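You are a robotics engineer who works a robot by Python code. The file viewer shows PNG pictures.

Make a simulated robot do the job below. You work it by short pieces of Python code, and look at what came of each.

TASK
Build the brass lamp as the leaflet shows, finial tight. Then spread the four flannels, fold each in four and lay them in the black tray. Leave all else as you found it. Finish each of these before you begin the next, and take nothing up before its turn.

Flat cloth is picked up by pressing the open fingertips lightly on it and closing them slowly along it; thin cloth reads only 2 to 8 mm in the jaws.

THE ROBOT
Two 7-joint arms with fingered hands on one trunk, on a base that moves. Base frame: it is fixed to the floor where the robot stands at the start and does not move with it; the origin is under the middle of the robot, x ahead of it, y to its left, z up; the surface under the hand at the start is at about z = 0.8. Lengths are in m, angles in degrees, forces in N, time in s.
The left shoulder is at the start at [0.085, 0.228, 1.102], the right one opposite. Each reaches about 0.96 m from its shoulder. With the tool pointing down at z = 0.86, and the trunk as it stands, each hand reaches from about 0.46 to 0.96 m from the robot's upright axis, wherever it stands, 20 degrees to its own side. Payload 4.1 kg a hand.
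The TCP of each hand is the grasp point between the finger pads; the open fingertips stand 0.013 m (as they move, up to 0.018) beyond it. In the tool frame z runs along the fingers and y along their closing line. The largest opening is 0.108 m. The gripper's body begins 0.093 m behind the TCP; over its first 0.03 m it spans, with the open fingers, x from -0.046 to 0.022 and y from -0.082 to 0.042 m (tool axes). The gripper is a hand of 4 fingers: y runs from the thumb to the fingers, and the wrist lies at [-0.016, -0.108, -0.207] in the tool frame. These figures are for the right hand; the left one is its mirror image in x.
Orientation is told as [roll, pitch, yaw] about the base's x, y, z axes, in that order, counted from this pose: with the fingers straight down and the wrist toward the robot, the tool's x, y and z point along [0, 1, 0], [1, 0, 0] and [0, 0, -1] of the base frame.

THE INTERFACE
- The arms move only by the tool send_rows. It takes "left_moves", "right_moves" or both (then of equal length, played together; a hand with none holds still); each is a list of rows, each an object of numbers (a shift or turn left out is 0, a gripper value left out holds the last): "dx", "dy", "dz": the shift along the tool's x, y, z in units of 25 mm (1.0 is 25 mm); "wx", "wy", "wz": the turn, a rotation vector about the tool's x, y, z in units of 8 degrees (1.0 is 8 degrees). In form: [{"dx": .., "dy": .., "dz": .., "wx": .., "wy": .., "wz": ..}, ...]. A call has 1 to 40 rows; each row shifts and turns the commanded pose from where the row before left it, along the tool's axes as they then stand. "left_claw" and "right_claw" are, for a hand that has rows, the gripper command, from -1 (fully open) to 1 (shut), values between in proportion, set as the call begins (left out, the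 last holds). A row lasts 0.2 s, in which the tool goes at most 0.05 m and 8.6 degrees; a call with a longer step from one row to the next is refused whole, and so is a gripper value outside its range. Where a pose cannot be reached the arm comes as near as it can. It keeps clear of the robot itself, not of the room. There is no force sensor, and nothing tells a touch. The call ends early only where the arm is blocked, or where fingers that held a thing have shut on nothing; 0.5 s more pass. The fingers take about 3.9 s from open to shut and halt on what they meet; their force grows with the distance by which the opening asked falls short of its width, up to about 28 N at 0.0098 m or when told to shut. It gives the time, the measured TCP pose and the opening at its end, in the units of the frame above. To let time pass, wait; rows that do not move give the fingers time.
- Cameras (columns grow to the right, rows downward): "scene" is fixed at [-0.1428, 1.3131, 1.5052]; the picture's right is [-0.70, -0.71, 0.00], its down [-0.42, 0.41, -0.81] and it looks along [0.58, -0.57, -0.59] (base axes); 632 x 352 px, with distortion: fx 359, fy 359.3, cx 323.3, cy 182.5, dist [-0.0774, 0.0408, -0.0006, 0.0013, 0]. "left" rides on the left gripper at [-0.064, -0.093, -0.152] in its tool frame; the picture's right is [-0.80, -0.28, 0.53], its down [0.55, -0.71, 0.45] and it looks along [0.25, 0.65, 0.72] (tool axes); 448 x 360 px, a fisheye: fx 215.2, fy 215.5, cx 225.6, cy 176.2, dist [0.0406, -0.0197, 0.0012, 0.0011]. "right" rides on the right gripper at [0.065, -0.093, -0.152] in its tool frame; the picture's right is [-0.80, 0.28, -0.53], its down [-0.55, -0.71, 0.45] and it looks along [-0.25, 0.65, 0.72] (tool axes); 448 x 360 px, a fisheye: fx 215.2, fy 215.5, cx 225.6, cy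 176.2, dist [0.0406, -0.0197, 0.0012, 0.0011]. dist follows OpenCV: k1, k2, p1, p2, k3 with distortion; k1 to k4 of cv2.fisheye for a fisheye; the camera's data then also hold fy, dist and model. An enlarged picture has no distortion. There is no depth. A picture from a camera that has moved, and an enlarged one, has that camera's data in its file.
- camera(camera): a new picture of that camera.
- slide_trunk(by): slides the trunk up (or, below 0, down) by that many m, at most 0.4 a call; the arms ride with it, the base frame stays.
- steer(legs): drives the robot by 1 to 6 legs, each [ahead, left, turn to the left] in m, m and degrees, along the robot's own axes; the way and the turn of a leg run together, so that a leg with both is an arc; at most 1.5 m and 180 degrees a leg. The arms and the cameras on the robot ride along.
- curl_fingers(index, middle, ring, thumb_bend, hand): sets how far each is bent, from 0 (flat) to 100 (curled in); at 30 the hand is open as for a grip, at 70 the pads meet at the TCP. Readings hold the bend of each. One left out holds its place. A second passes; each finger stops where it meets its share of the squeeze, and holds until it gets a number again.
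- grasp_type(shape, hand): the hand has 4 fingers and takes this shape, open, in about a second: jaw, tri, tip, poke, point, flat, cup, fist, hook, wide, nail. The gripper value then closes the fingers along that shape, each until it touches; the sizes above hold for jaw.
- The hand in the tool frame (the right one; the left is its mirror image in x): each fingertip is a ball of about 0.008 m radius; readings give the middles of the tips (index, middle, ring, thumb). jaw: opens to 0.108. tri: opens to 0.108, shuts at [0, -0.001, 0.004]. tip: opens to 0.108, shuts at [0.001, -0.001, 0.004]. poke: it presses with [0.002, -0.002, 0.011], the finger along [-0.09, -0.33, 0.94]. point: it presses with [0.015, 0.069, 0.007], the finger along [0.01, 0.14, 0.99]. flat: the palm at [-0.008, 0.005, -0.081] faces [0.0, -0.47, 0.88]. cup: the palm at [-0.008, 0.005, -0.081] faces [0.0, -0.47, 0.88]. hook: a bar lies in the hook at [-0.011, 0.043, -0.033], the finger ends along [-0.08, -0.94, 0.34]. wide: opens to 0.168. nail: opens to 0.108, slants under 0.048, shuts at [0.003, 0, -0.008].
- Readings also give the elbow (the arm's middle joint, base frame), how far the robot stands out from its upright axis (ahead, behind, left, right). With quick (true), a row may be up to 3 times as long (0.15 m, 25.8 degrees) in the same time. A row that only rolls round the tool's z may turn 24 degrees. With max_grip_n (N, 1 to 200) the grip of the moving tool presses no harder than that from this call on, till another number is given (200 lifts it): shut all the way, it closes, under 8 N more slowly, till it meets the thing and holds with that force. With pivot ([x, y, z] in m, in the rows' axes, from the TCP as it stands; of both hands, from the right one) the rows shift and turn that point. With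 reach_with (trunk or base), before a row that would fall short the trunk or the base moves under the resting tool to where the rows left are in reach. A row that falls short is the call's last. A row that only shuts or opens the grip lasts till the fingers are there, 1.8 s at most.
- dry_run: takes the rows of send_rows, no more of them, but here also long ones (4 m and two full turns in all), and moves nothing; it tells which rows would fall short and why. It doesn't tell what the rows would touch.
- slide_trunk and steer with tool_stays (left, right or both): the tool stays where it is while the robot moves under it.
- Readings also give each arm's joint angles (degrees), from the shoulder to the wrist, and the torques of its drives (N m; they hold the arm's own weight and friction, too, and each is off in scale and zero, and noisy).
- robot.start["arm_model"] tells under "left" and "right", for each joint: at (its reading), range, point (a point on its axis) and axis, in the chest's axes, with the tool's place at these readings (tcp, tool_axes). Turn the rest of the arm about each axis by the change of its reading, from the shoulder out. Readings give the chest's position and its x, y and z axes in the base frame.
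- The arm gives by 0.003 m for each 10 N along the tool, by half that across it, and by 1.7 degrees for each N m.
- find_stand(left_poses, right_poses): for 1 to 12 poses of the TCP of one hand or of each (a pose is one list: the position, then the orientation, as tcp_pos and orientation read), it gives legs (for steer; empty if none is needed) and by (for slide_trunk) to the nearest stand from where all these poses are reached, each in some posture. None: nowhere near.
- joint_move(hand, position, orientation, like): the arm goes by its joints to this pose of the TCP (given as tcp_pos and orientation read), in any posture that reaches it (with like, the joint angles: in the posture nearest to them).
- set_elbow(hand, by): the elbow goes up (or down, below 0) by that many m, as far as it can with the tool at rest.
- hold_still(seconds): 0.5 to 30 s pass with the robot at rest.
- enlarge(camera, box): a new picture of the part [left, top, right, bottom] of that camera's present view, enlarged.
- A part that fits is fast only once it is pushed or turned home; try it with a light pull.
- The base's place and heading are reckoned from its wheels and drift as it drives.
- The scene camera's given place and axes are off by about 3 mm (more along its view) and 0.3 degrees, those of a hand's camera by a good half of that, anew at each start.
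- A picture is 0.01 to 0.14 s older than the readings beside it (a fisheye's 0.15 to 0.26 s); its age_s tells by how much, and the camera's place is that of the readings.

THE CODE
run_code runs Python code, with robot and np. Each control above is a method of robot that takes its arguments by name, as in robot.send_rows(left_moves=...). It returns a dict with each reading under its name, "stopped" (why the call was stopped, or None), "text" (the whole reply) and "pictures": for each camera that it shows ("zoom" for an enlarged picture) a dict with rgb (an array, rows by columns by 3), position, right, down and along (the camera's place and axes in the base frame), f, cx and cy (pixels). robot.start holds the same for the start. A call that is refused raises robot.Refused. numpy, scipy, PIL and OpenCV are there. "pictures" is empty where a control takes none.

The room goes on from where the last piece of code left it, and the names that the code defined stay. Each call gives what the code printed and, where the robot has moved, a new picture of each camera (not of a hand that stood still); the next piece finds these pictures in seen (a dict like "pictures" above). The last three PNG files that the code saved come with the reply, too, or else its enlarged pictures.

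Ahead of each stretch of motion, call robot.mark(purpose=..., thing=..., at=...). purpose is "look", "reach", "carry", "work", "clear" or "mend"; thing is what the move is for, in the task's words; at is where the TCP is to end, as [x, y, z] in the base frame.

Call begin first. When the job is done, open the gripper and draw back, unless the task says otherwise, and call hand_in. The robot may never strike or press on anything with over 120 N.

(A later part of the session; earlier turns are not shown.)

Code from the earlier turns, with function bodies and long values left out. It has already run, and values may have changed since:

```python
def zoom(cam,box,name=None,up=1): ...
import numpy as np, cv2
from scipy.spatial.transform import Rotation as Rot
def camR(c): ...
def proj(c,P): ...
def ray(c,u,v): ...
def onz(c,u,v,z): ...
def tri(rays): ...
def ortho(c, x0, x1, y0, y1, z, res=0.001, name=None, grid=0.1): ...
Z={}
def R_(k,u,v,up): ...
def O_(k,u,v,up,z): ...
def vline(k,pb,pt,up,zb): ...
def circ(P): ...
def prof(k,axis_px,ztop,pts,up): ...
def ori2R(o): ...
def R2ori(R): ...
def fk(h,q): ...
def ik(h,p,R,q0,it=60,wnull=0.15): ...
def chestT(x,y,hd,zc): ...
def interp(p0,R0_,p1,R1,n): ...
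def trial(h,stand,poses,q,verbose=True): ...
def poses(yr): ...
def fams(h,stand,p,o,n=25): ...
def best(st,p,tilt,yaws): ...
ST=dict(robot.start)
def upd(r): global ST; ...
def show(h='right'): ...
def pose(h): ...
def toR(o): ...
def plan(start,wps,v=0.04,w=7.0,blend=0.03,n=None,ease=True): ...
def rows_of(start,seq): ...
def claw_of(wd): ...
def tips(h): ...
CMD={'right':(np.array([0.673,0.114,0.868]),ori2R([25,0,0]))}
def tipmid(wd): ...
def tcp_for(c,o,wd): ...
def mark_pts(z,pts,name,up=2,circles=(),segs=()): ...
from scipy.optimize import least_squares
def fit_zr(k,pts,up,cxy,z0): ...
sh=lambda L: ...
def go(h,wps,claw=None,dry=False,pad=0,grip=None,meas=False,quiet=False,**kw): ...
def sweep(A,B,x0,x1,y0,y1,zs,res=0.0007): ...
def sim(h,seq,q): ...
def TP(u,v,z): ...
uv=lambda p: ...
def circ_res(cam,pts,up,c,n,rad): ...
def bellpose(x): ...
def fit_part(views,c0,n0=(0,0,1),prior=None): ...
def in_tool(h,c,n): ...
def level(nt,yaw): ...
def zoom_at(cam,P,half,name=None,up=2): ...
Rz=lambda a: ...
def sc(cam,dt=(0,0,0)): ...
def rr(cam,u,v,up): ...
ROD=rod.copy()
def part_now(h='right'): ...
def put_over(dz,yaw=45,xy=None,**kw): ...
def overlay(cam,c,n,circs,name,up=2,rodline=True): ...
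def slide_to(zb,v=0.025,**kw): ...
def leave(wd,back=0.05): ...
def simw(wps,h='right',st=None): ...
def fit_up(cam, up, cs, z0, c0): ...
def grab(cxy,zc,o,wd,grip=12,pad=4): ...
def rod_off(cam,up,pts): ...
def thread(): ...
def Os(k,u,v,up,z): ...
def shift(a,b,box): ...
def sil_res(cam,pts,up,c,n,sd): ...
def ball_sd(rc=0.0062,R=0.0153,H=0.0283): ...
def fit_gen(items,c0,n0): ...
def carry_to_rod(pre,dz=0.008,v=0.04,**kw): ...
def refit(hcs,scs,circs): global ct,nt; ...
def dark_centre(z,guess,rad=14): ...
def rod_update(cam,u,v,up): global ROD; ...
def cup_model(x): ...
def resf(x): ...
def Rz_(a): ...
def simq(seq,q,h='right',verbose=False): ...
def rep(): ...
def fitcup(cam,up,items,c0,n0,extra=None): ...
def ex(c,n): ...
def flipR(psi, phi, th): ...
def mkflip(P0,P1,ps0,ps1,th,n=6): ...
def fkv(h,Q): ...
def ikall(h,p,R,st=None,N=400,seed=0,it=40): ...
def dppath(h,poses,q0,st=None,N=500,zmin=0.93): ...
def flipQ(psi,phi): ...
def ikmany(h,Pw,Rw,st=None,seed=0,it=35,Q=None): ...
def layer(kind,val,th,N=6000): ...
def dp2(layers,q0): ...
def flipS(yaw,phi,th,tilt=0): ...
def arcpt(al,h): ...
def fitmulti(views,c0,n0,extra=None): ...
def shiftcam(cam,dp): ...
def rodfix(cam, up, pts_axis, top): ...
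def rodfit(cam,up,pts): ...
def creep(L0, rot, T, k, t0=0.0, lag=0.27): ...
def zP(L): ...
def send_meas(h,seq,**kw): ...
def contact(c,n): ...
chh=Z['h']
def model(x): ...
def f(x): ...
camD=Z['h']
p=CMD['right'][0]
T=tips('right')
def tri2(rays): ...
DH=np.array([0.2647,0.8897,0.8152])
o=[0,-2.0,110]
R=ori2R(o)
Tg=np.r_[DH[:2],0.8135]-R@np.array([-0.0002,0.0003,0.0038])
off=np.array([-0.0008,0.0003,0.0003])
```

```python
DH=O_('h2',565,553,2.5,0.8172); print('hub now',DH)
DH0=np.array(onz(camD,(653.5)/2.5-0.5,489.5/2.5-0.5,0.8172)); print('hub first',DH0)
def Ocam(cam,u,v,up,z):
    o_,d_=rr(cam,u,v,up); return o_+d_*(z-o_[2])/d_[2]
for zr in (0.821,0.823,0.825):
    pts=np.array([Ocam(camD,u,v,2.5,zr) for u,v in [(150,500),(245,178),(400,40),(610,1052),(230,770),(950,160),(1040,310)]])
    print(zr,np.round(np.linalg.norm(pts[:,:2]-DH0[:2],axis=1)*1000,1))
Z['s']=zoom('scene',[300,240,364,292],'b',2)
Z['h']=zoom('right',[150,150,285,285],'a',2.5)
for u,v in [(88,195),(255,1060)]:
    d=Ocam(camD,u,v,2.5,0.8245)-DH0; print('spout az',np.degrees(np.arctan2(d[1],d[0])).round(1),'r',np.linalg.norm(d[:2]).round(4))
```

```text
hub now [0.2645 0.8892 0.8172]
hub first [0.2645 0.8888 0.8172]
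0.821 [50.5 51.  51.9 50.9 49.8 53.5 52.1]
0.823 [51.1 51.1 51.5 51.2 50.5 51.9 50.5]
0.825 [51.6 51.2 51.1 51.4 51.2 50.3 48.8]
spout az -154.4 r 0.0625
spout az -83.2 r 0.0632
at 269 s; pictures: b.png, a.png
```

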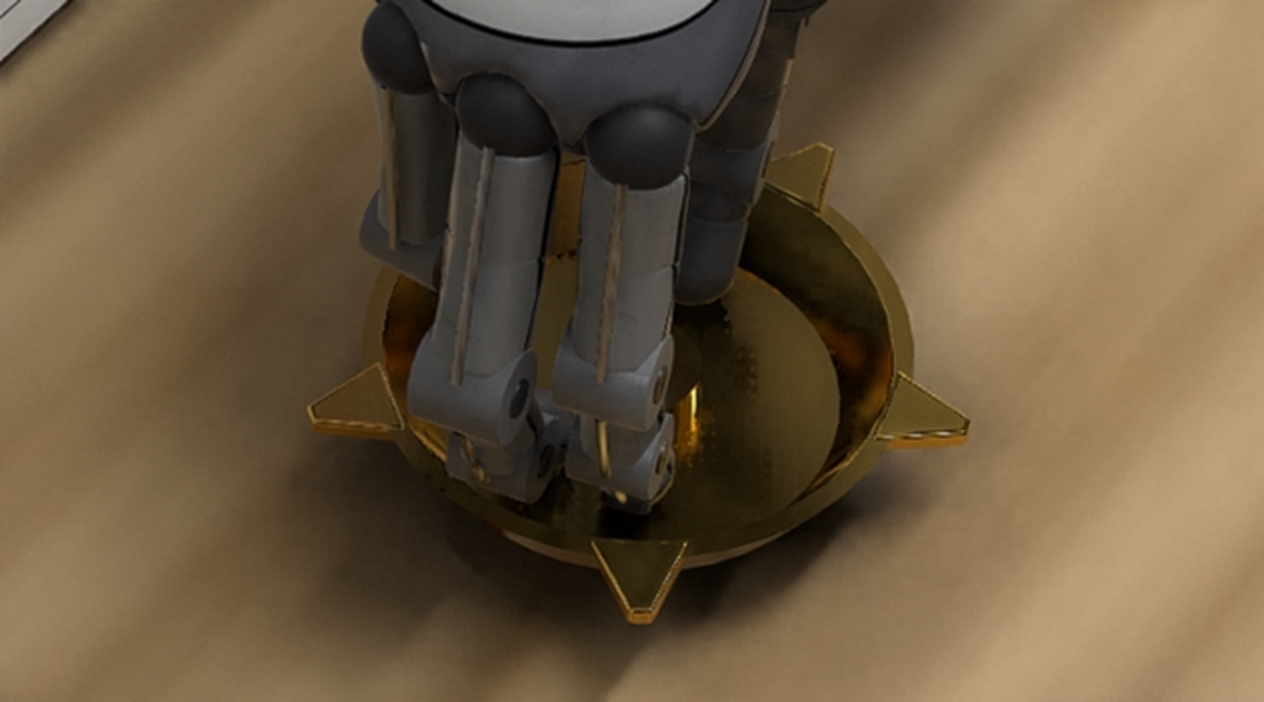

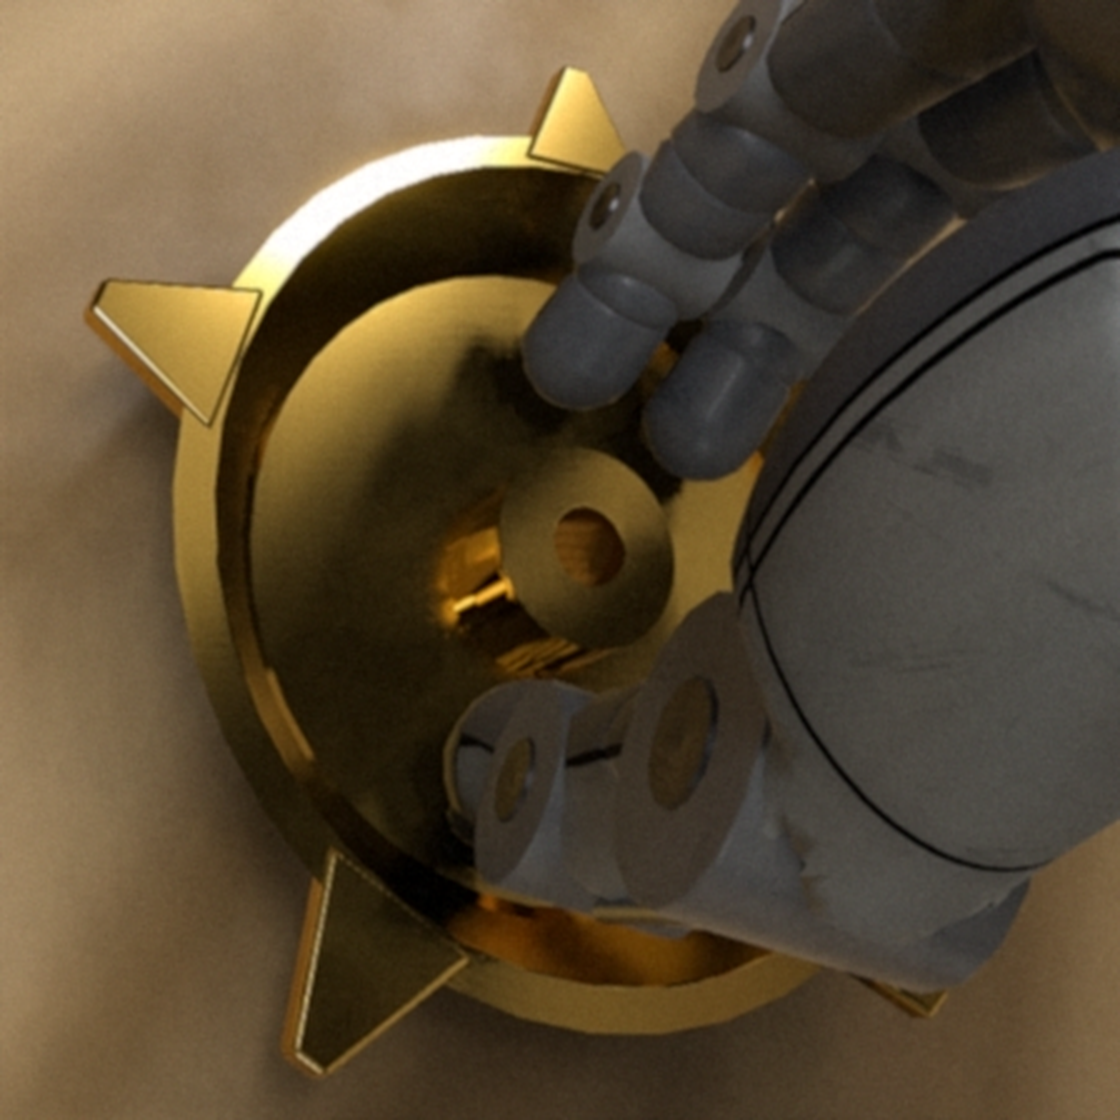

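```python
az=[]
for k,(u,v) in enumerate([(573,72),(99,297),(314,1062),(940,998)]):
    d=O_('h',u,v,2.5,0.8245)-DH; a=np.degrees(np.arctan2(d[1],d[0])); az.append((a-72*k)%360); print(round(a,1),np.linalg.norm(d[:2]).round(4))
s0=np.mean(az); print('spout',s0)
def clear(yaw,dx,dy=0.0):
    R=ori2R([0,0,yaw]); out=[]
    for t in ([0.0094,0.0595],[-0.0097,0.0595],[-0.0068,-0.0595]):
        w=(R@np.array([t[0]-dx,t[1]-dy,0]))[:2]; a=np.degrees(np.arctan2(w[1],w[0])); da=abs((a-s0+36)%72-36); r_=np.linalg.norm(w)
        lat=r_*np.sin(np.radians(da)); rad=r_*np.cos(np.radians(da)); hw=0.0087-(rad-0.0475)*0.43
        out.append(round(1000*((lat-hw)*0.92-0.008),1))
    return out
for yaw in (108,110,112,114):
    print(yaw,[(dx*1000,clear(yaw,dx)) for dx in (-0.003,-0.0015,0)])
```

```text
135.7 0.0634
-150.9 0.0631
-80.7 0.0642
-9.6 0.0617
spout 135.6319268508175
108 [(-3.0, [np.float64(3.6), np.float64(15.7), np.float64(-0.3)]), (-1.5, [np.float64(4.6), np.float64(16.6), np.float64(1.0)]), (0, [np.float64(5.5), np.float64(16.6), np.float64(2.3)])]
110 [(-3.0, [np.float64(1.9), np.float64(14.5), np.float64(1.4)]), (-1.5, [np.float64(2.9), np.float64(15.5), np.float64(2.6)]), (0, [np.float64(3.9), np.float64(16.5), np.float64(3.9)])]
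112 [(-3.0, [np.float64(0.2), np.float64(13.3), np.float64(3.0)]), (-1.5, [np.float64(1.3), np.float64(14.3), np.float64(4.2)]), (0, [np.float64(2.3), np.float64(15.3), np.float64(5.5)])]
114 [(-3.0, [np.float64(-1.5), np.float64(12.0), np.float64(4.6)]), (-1.5, [np.float64(-0.5), np.float64(13.1), np.float64(5.8)]), (0, [np.float64(0.6), np.float64(14.1), np.float64(7.0)])]
at 269 s; pictures: none, as the robot has not moved
```

```python
o=[0,-0.8,110]; R=ori2R(o); Tg=np.r_[DH[:2],0.8125]-R@np.array([-0.0015,-0.0002,0.0035])
robot.mark(purpose='mend',thing='dish of the lamp, across its rim',at=list(Tg))
r=go('right',[(Tg+off+[0,0,0.026],o)],claw=-1,v=0.015,quiet=True,pad=10); show(); T=tips('right'); print(T.round(4), np.round(np.linalg.norm(T[:,:2]-DH[:2],axis=1)*1000,1))
Z['h']=zoom('right',[140,130,310,300],'a',2.5)
Z['s']=zoom('scene',[290,228,374,296],'b',2.5)
```

```text
err mm [ 1.2 -0.4  0.1] deg [0.19 0.07 0.  ] torq [17.68, -1.62, 7.48, 5.04, -0.9, 0.94, 0.07]
t 271.4 right pos [0.2634, 0.8887, 0.8424] ori [0.0, -1.0, 110.0] w 0.1074 bend [30.0, 30.0, 95.0, 25.0]
  tips [[0.01, 0.0607, 0.0036], [-0.009, 0.0617, 0.0054], [-0.0277, -0.0063, -0.06], [-0.0065, -0.0615, 0.0019]]
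  q [43.3, 13.6, -56.4, 105.2, 43.5, -71.5, 4.6] elbow [0.368, 0.461, 0.956] chest [-0.0782, 0.4757, 1.2174]
[[0.2332 0.9424 0.8399]
 [0.2507 0.9498 0.8381]
 [0.2919 0.8913 0.9023]
 [0.2905 0.8332 0.8394]] [61.7 62.2 27.5 61.8]
at 271 s; pictures: scene, right, a.png, b.png
```

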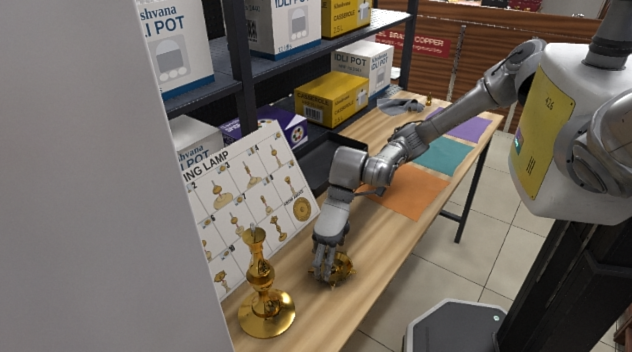

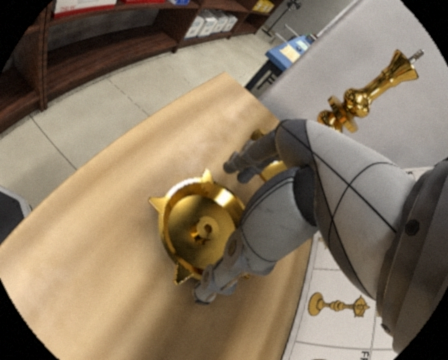

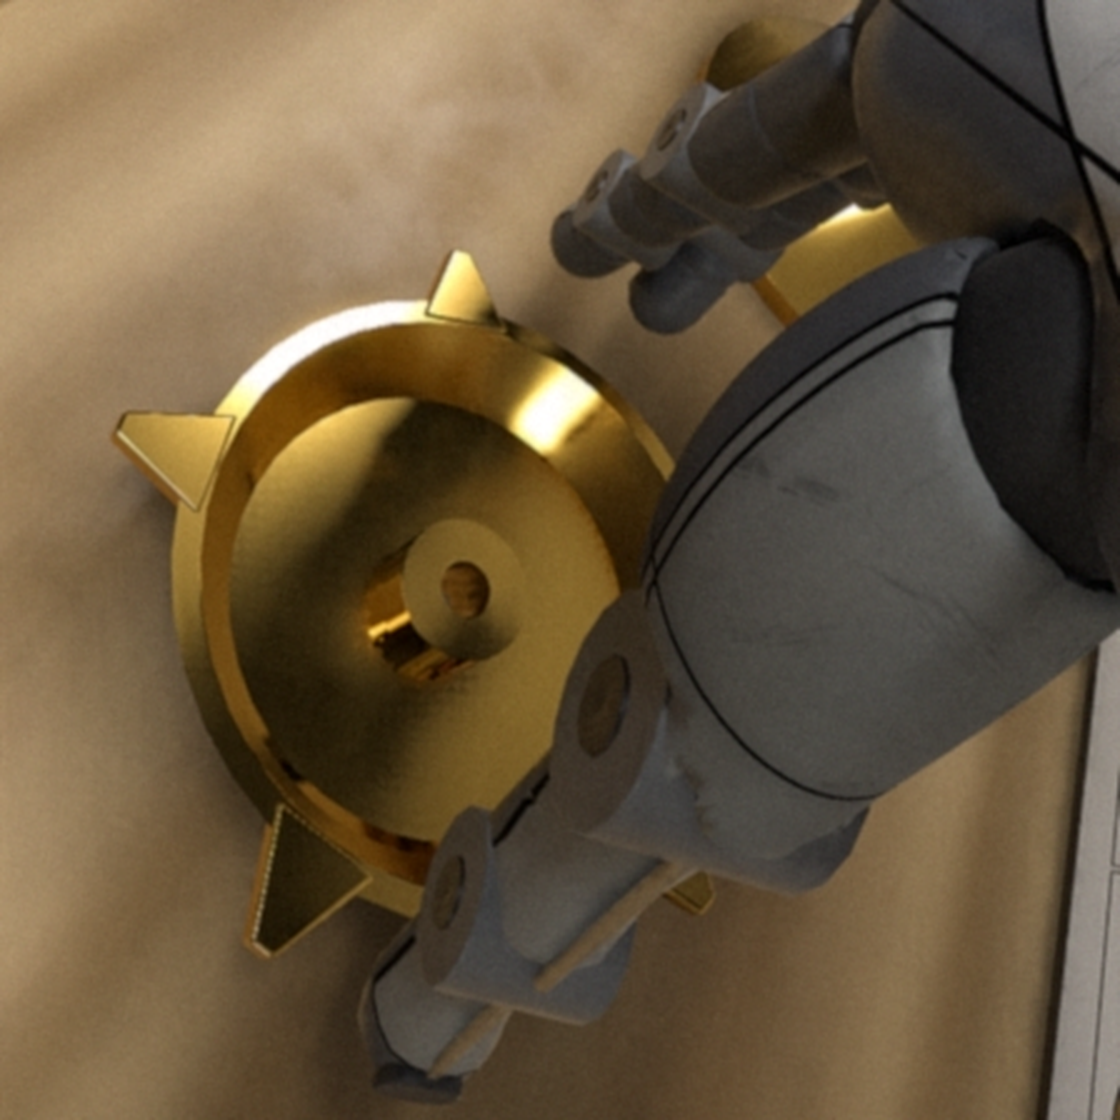

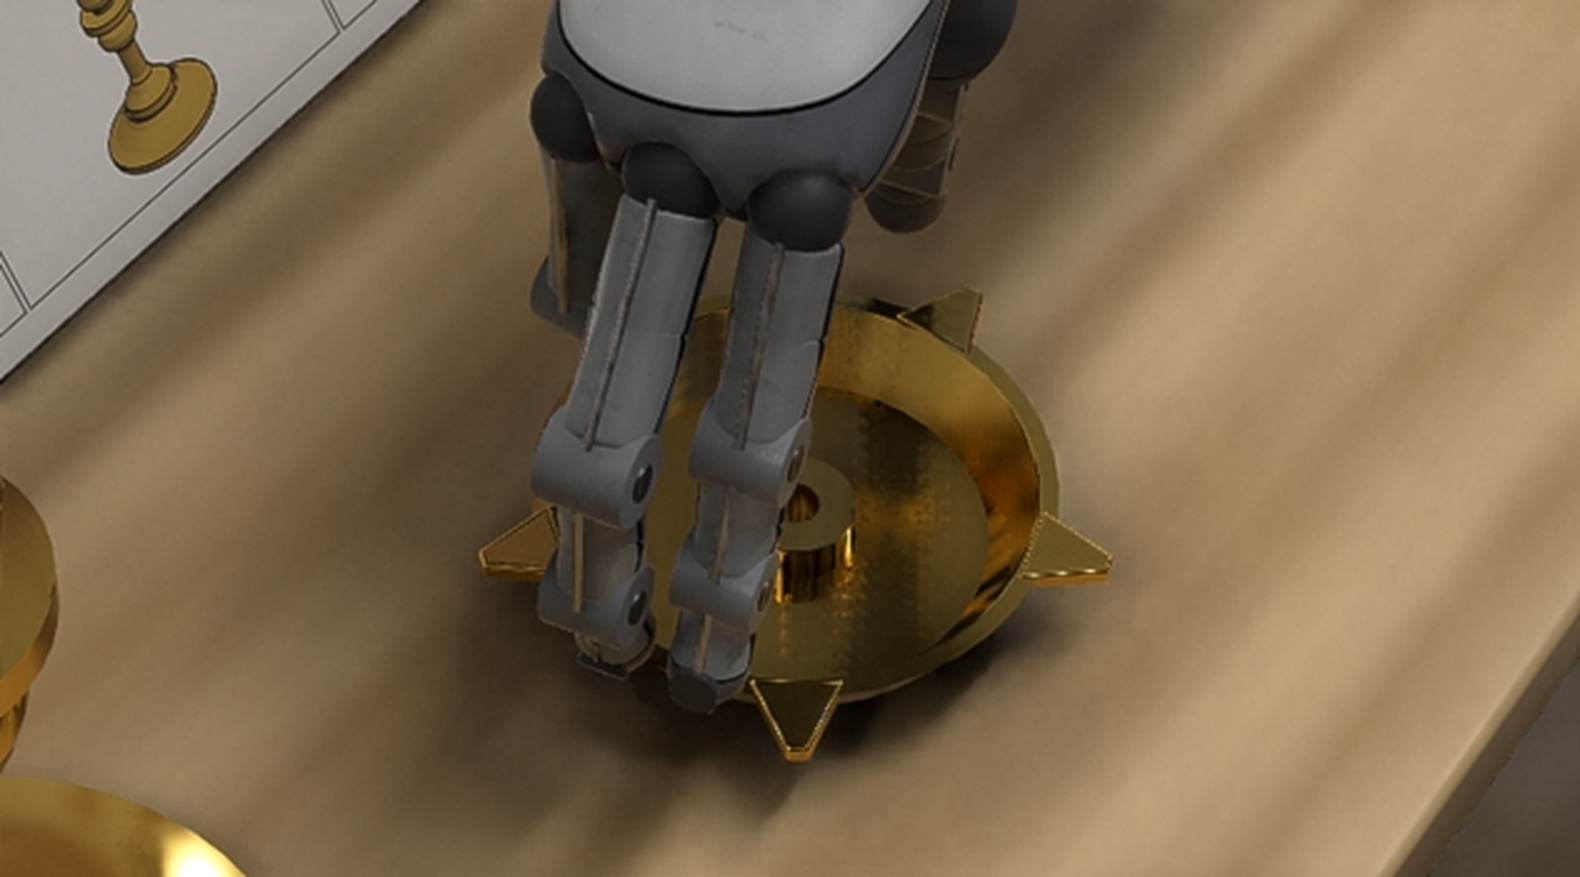

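```python
p,R=pose('right')
def intool(cam,u,v,up,xp):
    o_,d_=rr(cam,u,v,up); o_=R.T@(o_-p); d_=R.T@d_; return (o_+d_*(xp-o_[0])/d_[0]).round(4)
for xp in (0.017,0.019,0.021): print('index DIP',intool(Z['h'],600,185,2.5,xp),'PIP',intool(Z['h'],672,130,2.5,xp))
for xp in (0.002,0.005,0.008): print('thumb IP',intool(Z['h'],450,890,2.5,xp),'MCP',intool(Z['h'],603,705,2.5,xp+0.004))
print(ST['right_fingertips'])
print('hub',O_('h',465,589,2.5,0.8172))
```

```text
index DIP [ 0.017   0.059  -0.0126] PIP [ 0.017   0.0546 -0.0353]
index DIP [ 0.019   0.0526 -0.0184] PIP [ 0.019   0.0483 -0.0402]
index DIP [ 0.021   0.0462 -0.0243] PIP [ 0.021   0.0421 -0.0451]
thumb IP [ 0.002  -0.0544 -0.0135] MCP [ 0.006  -0.0401 -0.0443]
thumb IP [ 0.005  -0.0563 -0.0202] MCP [ 0.009  -0.0428 -0.0499]
thumb IP [ 0.008  -0.0581 -0.0268] MCP [ 0.012  -0.0455 -0.0554]
[[0.01, 0.0607, 0.0036], [-0.009, 0.0617, 0.0054], [-0.0277, -0.0063, -0.06], [-0.0065, -0.0615, 0.0019]]
hub [0.264  0.8887 0.8172]
at 271 s; pictures: none, as the robot has not moved
```

```python
DH=np.array([0.2642,0.8889,0.8172])
o=[0,-1.8,110]; R=ori2R(o); Tg=np.r_[DH[:2],0.8135]-R@np.array([-0.0015,0.0003,0.0033]); off=CMD['right'][0]-pose('right')[0]
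r=go('right',[(Tg+off,o)],v=0.009,quiet=True); T=tips('right'); print(T[:,2].round(4))
r=go('right',[(CMD['right'][0],None)],claw=1,grip=20,pad=3,quiet=True); print(ST['right_width'],ST['right_fingertips'],tips('right')[:,2].round(4))
Z['h0']=zoom('right',[175,180,255,260],'a',2); cam0=Z['h0']
robot.mark(purpose='carry',thing='dish of the lamp',at=list(CMD['right'][0]+[0,0,0.012]))
r=go('right',[(CMD['right'][0]+[0,0,0.012],None)],v=0.005,pad=3,quiet=True); print(ST['right_width'],ST['right_fingertips'],tips('right')[:,2].round(4),ST['time'])
Z['h']=zoom('right',[175,180,255,260],'b',2)
Z['s']=zoom('scene',[290,228,374,296],'c',2)
```

```text
err mm [ 1.   0.1 -0.3] deg [0.06 0.13 0.  ] torq [17.09, -1.53, 7.85, 5.34, -0.79, 0.94, -0.02]
[0.8148 0.813  0.8761 0.8125]
err mm [ 1.5 -0.2 -0.6] deg [0.03 0.22 0.01] torq [18.43, -2.79, 7.8, 5.73, -0.88, 1.14, 0.02]
0.0931 [[0.0088, 0.0547, 0.0054], [-0.009, 0.0527, 0.005], [-0.0272, -0.0047, -0.0704], [-0.0058, -0.0507, 0.0025]] [0.8125 0.8128 0.8862 0.8119]
err mm [ 1.6 -0.6 -0.6] deg [0.06 0.13 0.  ] torq [18.57, -2.92, 8.56, 5.94, -1.04, 1.35, 0.05]
0.0928 [[0.0088, 0.0547, 0.0054], [-0.0087, 0.0531, 0.0043], [-0.0274, -0.0048, -0.0708], [-0.0058, -0.0507, 0.0025]] [0.8245 0.8255 0.8987 0.8239] 276.7
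at 277 s; pictures: scene, right, a.png, b.png, c.png
```

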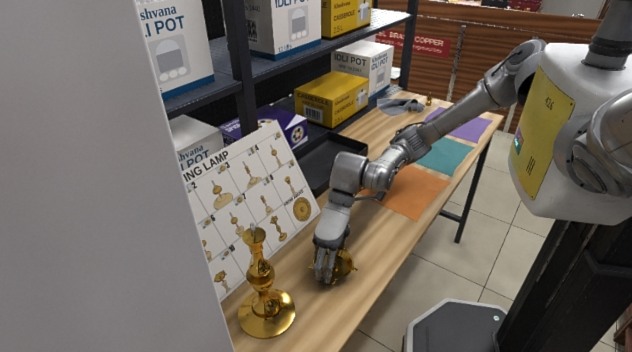

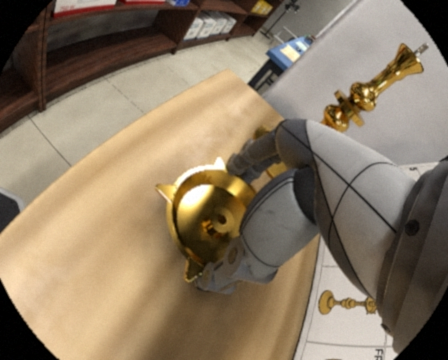

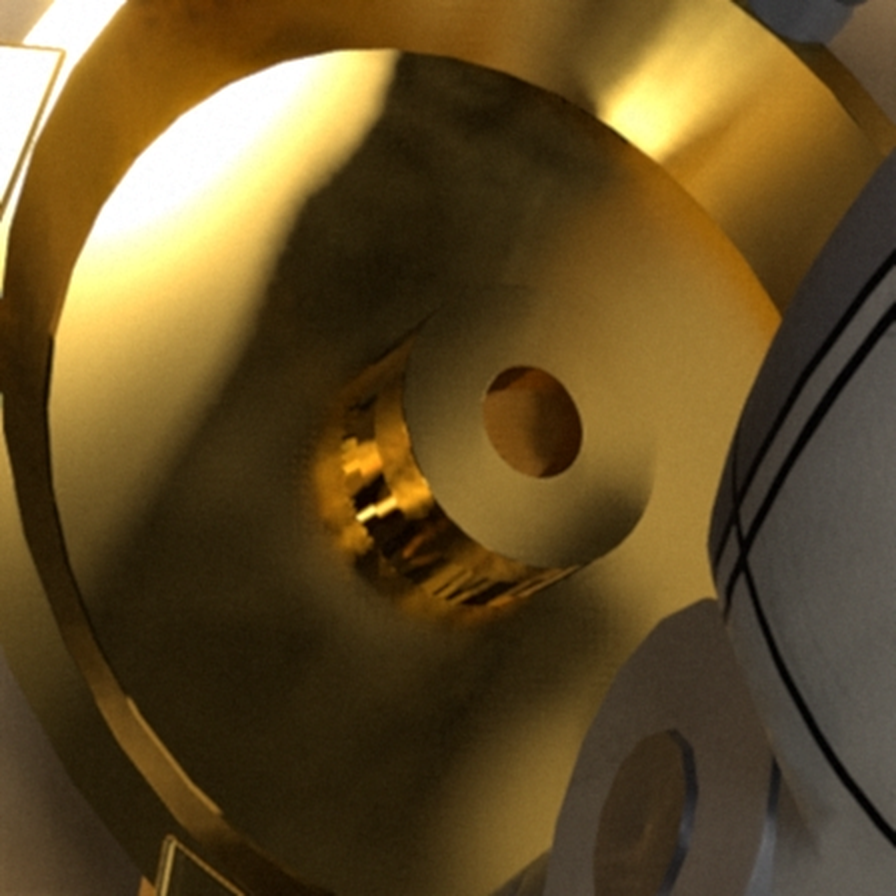

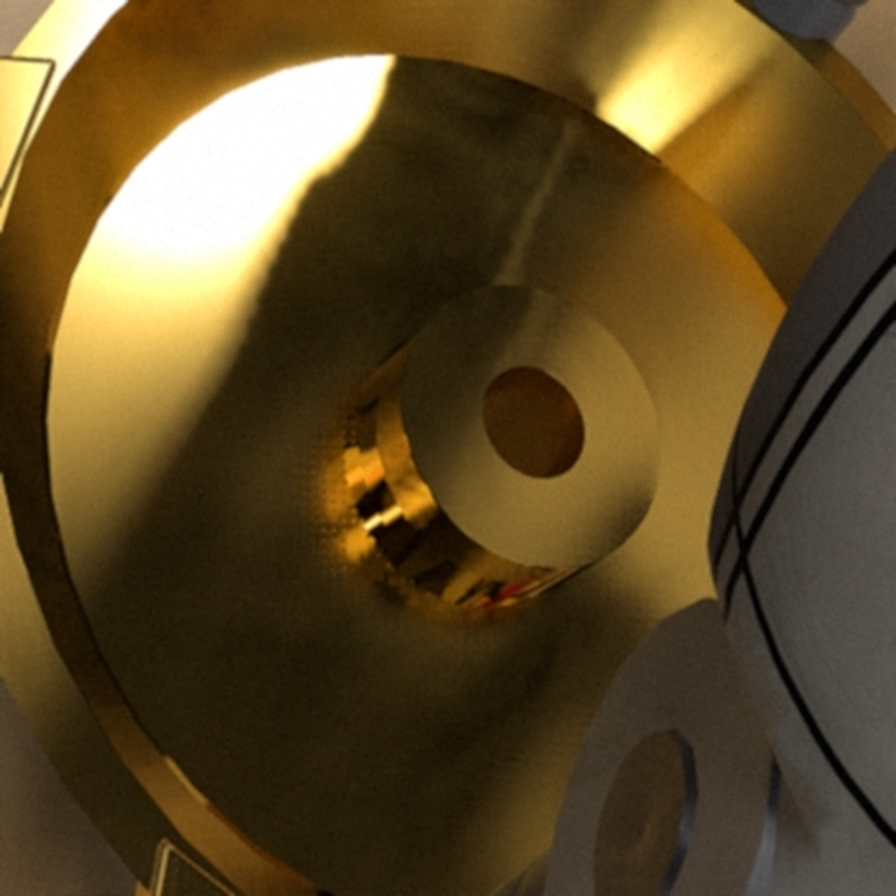

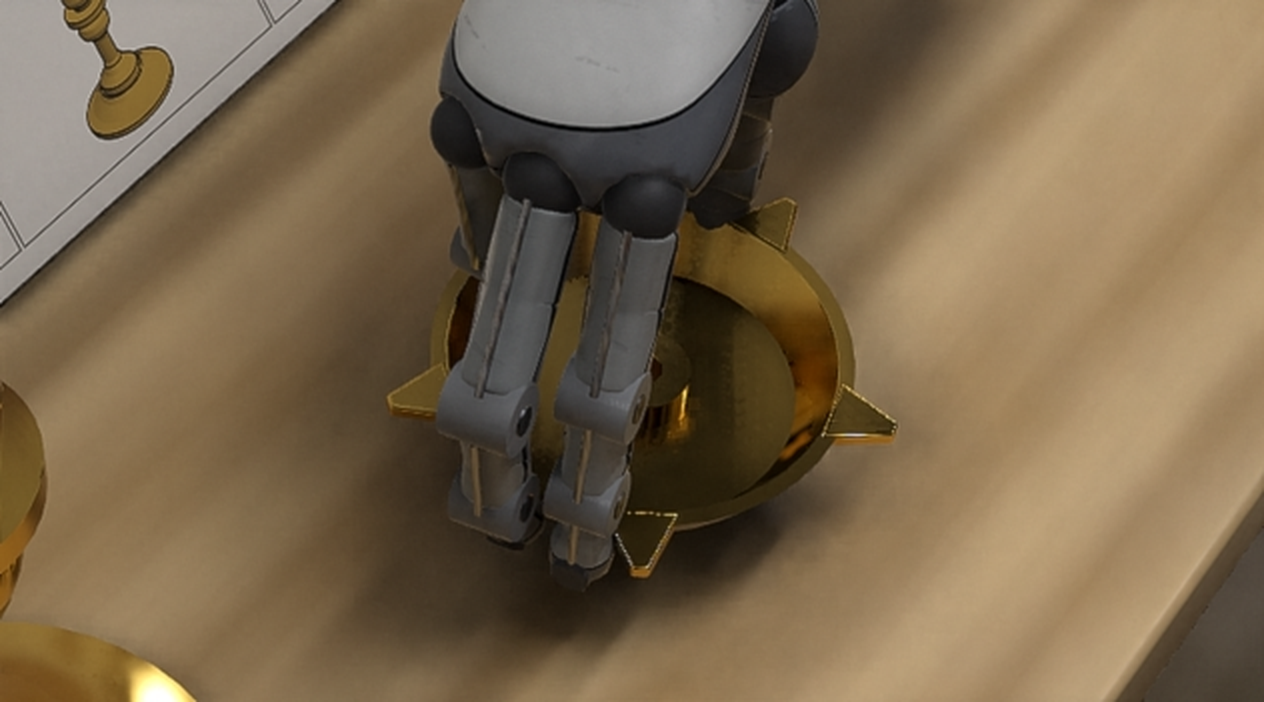

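```python
Z['h']=zoom('right',[150,150,285,285],'a',2.5)
Z['s']=zoom('scene',[298,232,366,290],'b',2)
```

```text
at 277 s; pictures: a.png, b.png
```

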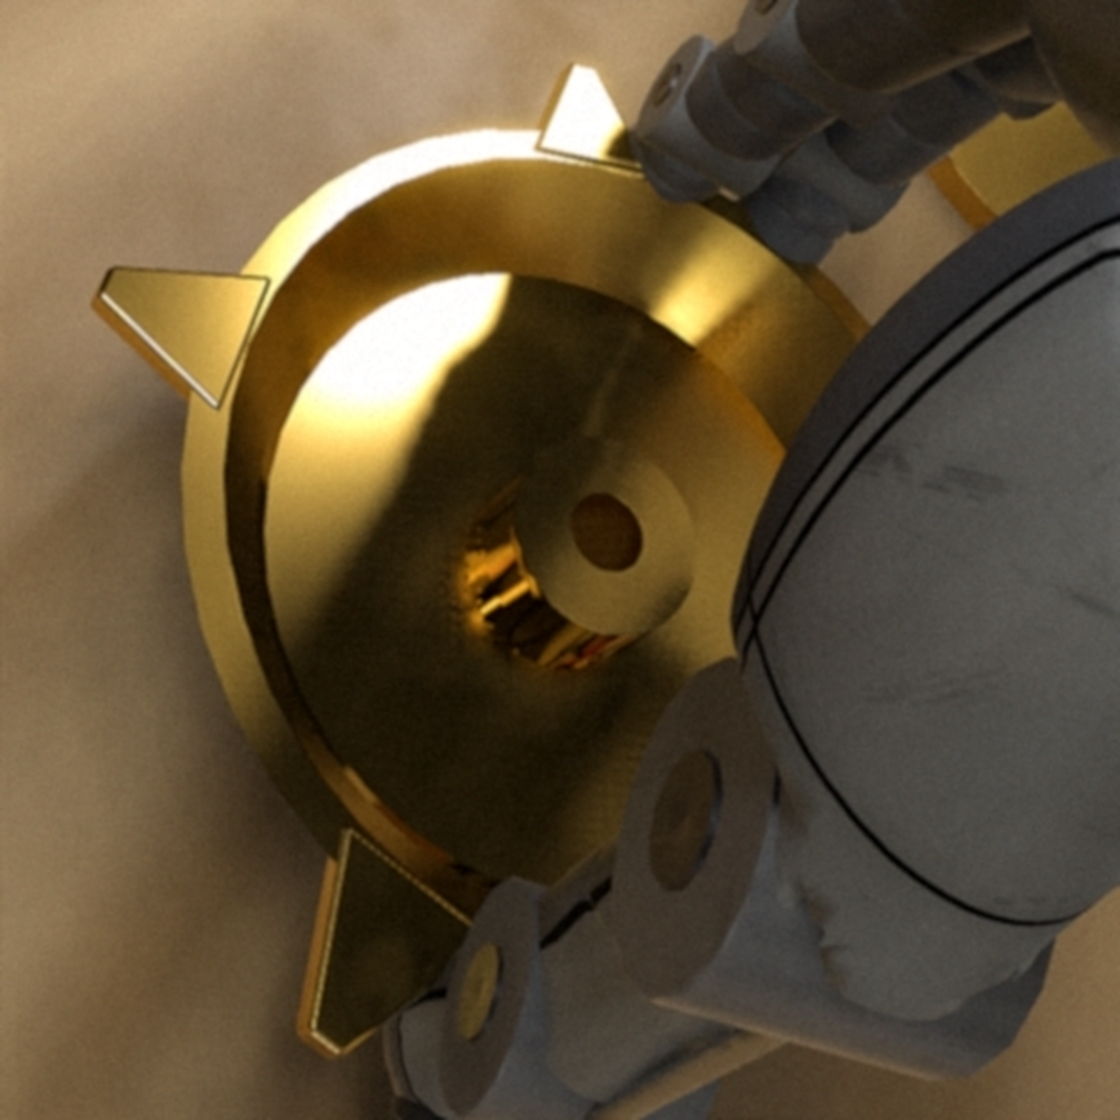

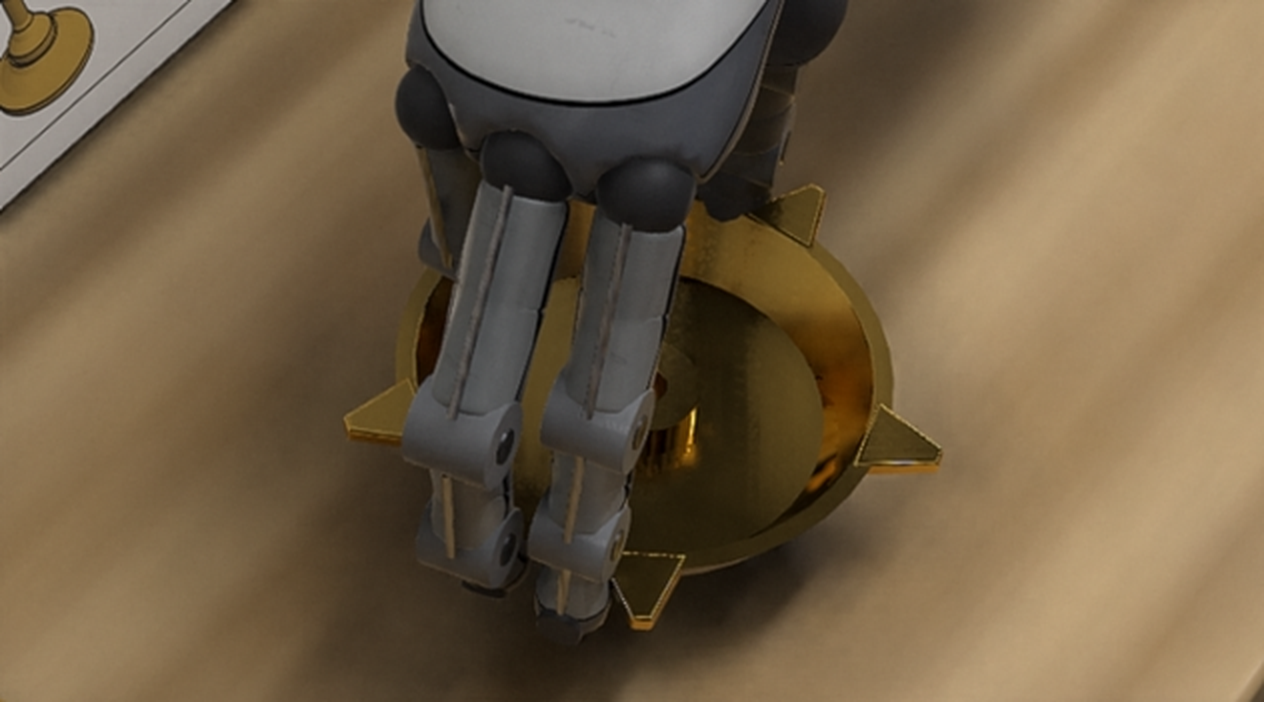

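```python
def dishpts(m,az):
    rin,hw,rtip,dz=m; P={'hub':np.zeros(3)}
    for k in range(5):
        a=np.radians(az+72*k); e1=np.array([np.cos(a),np.sin(a),0]); e2=np.array([-e1[1],e1[0],0])
        P[k,'t']=e1*rtip+[0,0,dz]; P[k,'+']=e1*rin+e2*hw+[0,0,dz]; P[k,'-']=e1*rin-e2*hw+[0,0,dz]
    return P
def dishres(c,Rd,m,az,cam,up,ob,sh=(0,0)):
    P=dishpts(m,az); X=np.array([c+Rd@P[k] for k in ob]); return list((((proj(cam,X)+0.5)*up-0.5+sh)-np.array(list(ob.values()))).ravel())
obD={'hub':(653,489),(1,'t'):(88,195),(1,'-'):(273,189),(1,'+'):(200,343),(2,'t'):(257,1058),(2,'-'):(305,832),(2,'+'):(446,960),(0,'+'):(618,22),(0,'-'):(750,48),(4,'+'):(1030,314),(4,'-'):(1075,455)}
obS={'hub':(635,362),(0,'t'):(622,620),(0,'-'):(579,547),(0,'+'):(670,549),(1,'t'):(960,438),(1,'-'):(868,449),(1,'+'):(895,384),(2,'t'):(839,147),(2,'-'):(828,208),(2,'+'):(762,173),(3,'t'):(457,130),(3,'-'):(533,160),(3,'+'):(463,196),(4,'t'):(305,410),(4,'-'):(375,360),(4,'+'):(396,426)}
def f(x):
    c=np.r_[x[:2],0.8172]; return dishres(c,np.eye(3),x[2:6],x[6],chh,2.5,obD)+dishres(c,np.eye(3),x[2:6],x[6]+x[9],sc(Z['dish']),2,obS,x[7:9])
s=least_squares(f,[0.2645,0.8888,0.047,0.0085,0.063,0.0075,133,20,-9,0],x_scale=[1e-3]*6+[1,5,5,1]); print(s.x.round(4),np.abs(s.fun).max().round(1)); DM=s.x[2:6]; DAZ=s.x[9]
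def dishfit(views,c0,az0):
    nf=sum(v[3] for v in views)
    def un(x): return x[:3],Rot.from_rotvec([x[3],x[4],0]).as_matrix()
    def f(x):
        c,Rd=un(x); out=[]; k=6
        for cam,up,ob,free,daz in views:
            sh=np.zeros(2)
            if free: sh=x[k:k+2]; k+=2
            out+=dishres(c,Rd,DM,x[5]+daz,cam,up,ob,sh)
        return out
    s=least_squares(f,np.r_[c0,0,0,az0,np.zeros(2*nf)],x_scale=[1e-3]*3+[0.02,0.02,1]+[5]*(2*nf)); c,Rd=un(s.x)
    print('hub',c.round(4),'axis',Rd[:,2].round(3),'az %.1f'%s.x[5],'shift',s.x[6:].round(),'res',np.abs(s.fun).max().round(1)); return c,Rd[:,2],s.x[5]
ob1={'hub':(606,532),(1,'t'):(107,284),(1,'-'):(268,279),(1,'+'):(218,407),(2,'t'):(325,1042),(2,'-'):(347,831),(0,'t'):(582,68),(0,'+'):(538,147)}
ob2={(0,'t'):(643,618),(0,'+'):(685,556),(1,'t'):(940,457),(1,'-'):(858,463),(1,'+'):(883,405),(2,'t'):(815,187),(2,'-'):(812,245),(4,'t'):(346,423),(4,'-'):(408,381)}
c,n,az=dishfit([(Z['h'],2.5,ob1,0,0)],DH+[0,0,0.012],135)
c,n,az=dishfit([(Z['h'],2.5,ob1,0,0),(sc(Z['s']),2,ob2,1,DAZ)],DH+[0,0,0.012],135)
HD=0.0167; ct,nt=in_tool('right',c-n*HD,n); print(ct,nt)
```

```text
[  0.2647   0.8892   0.0481   0.0081   0.063    0.0055 133.0324  15.8805
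  -1.7651   0.5741] 4.5
hub [0.2634 0.8885 0.8287] axis [-0.03  -0.026  0.999] az 135.2 shift [] res 2.9
hub [0.2635 0.8881 0.8296] axis [-0.046 -0.021  0.999] az 135.0 shift [14.  0.] res 3.7
[-0.001  -0.0002  0.0152] [ 0.0524  0.0292 -0.9982]
at 277 s; pictures: none, as the robot has not moved
```

```python
Rl=level(nt,110); end=ROD+[0,0,0.008]-Rl@ct; print(end,R2ori(Rl))
W=[([0.268,0.925,1.085],Rl),(end+[0,-0.05,0.014],Rl),(end,Rl)]
r=go('right',W,dry=True,v=0.032)
if 'every row' in r['text']:
    robot.mark(purpose='carry',thing='dish of the lamp',at=list(end))
    r=go('right',W,v=0.032,blend=0.03); c,n=part_now(); print('part-rod mm',np.round((c-ROD)*1000,1))
    Z['h']=zoom('right',[150,150,285,285],'a',2.5)
    Z['s']=zoom('scene',[208,185,298,275],'b',3)
    Z['h2']=zoom('right',[100,190,230,320],'c',2.5)
```

```text
[0.2756 1.0808 1.0987] [  3.0028  -1.672  110.    ]
15 rows: every row is in reach
right fingertips at the last pose, as now bent (base frame): [[0.249, 1.128, 1.097], [0.267, 1.132, 1.097], [0.308, 1.083, 1.169], [0.3, 1.034, 1.095]]
err mm [ 1.2 -0.3  0.8] deg [ 0.12  0.04 -0.1 ] torq [25.01, 6.39, 9.23, 2.46, -0.93, 1.35, 0.06]
t 280.9 right pos [0.2768, 1.0805, 1.0995] ori [3.0, -1.8, 109.9] w 0.0931 bend [35.0, 37.0, 100.0, 36.0]
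  tips [[0.0101, 0.0554, 0.0055], [-0.0093, 0.0527, 0.0054], [-0.0274, -0.0048, -0.0708], [-0.0058, -0.0507, 0.0025]]
  q [87.7, 0.8, -47.8, 63.3, 74.2, -70.8, -0.1] elbow [0.352, 0.647, 1.206] chest [-0.078, 0.4772, 1.2178]
part-rod mm [ 1.2 -0.3  8.8]
at 281 s; pictures: scene, right, a.png, b.png, c.png
```

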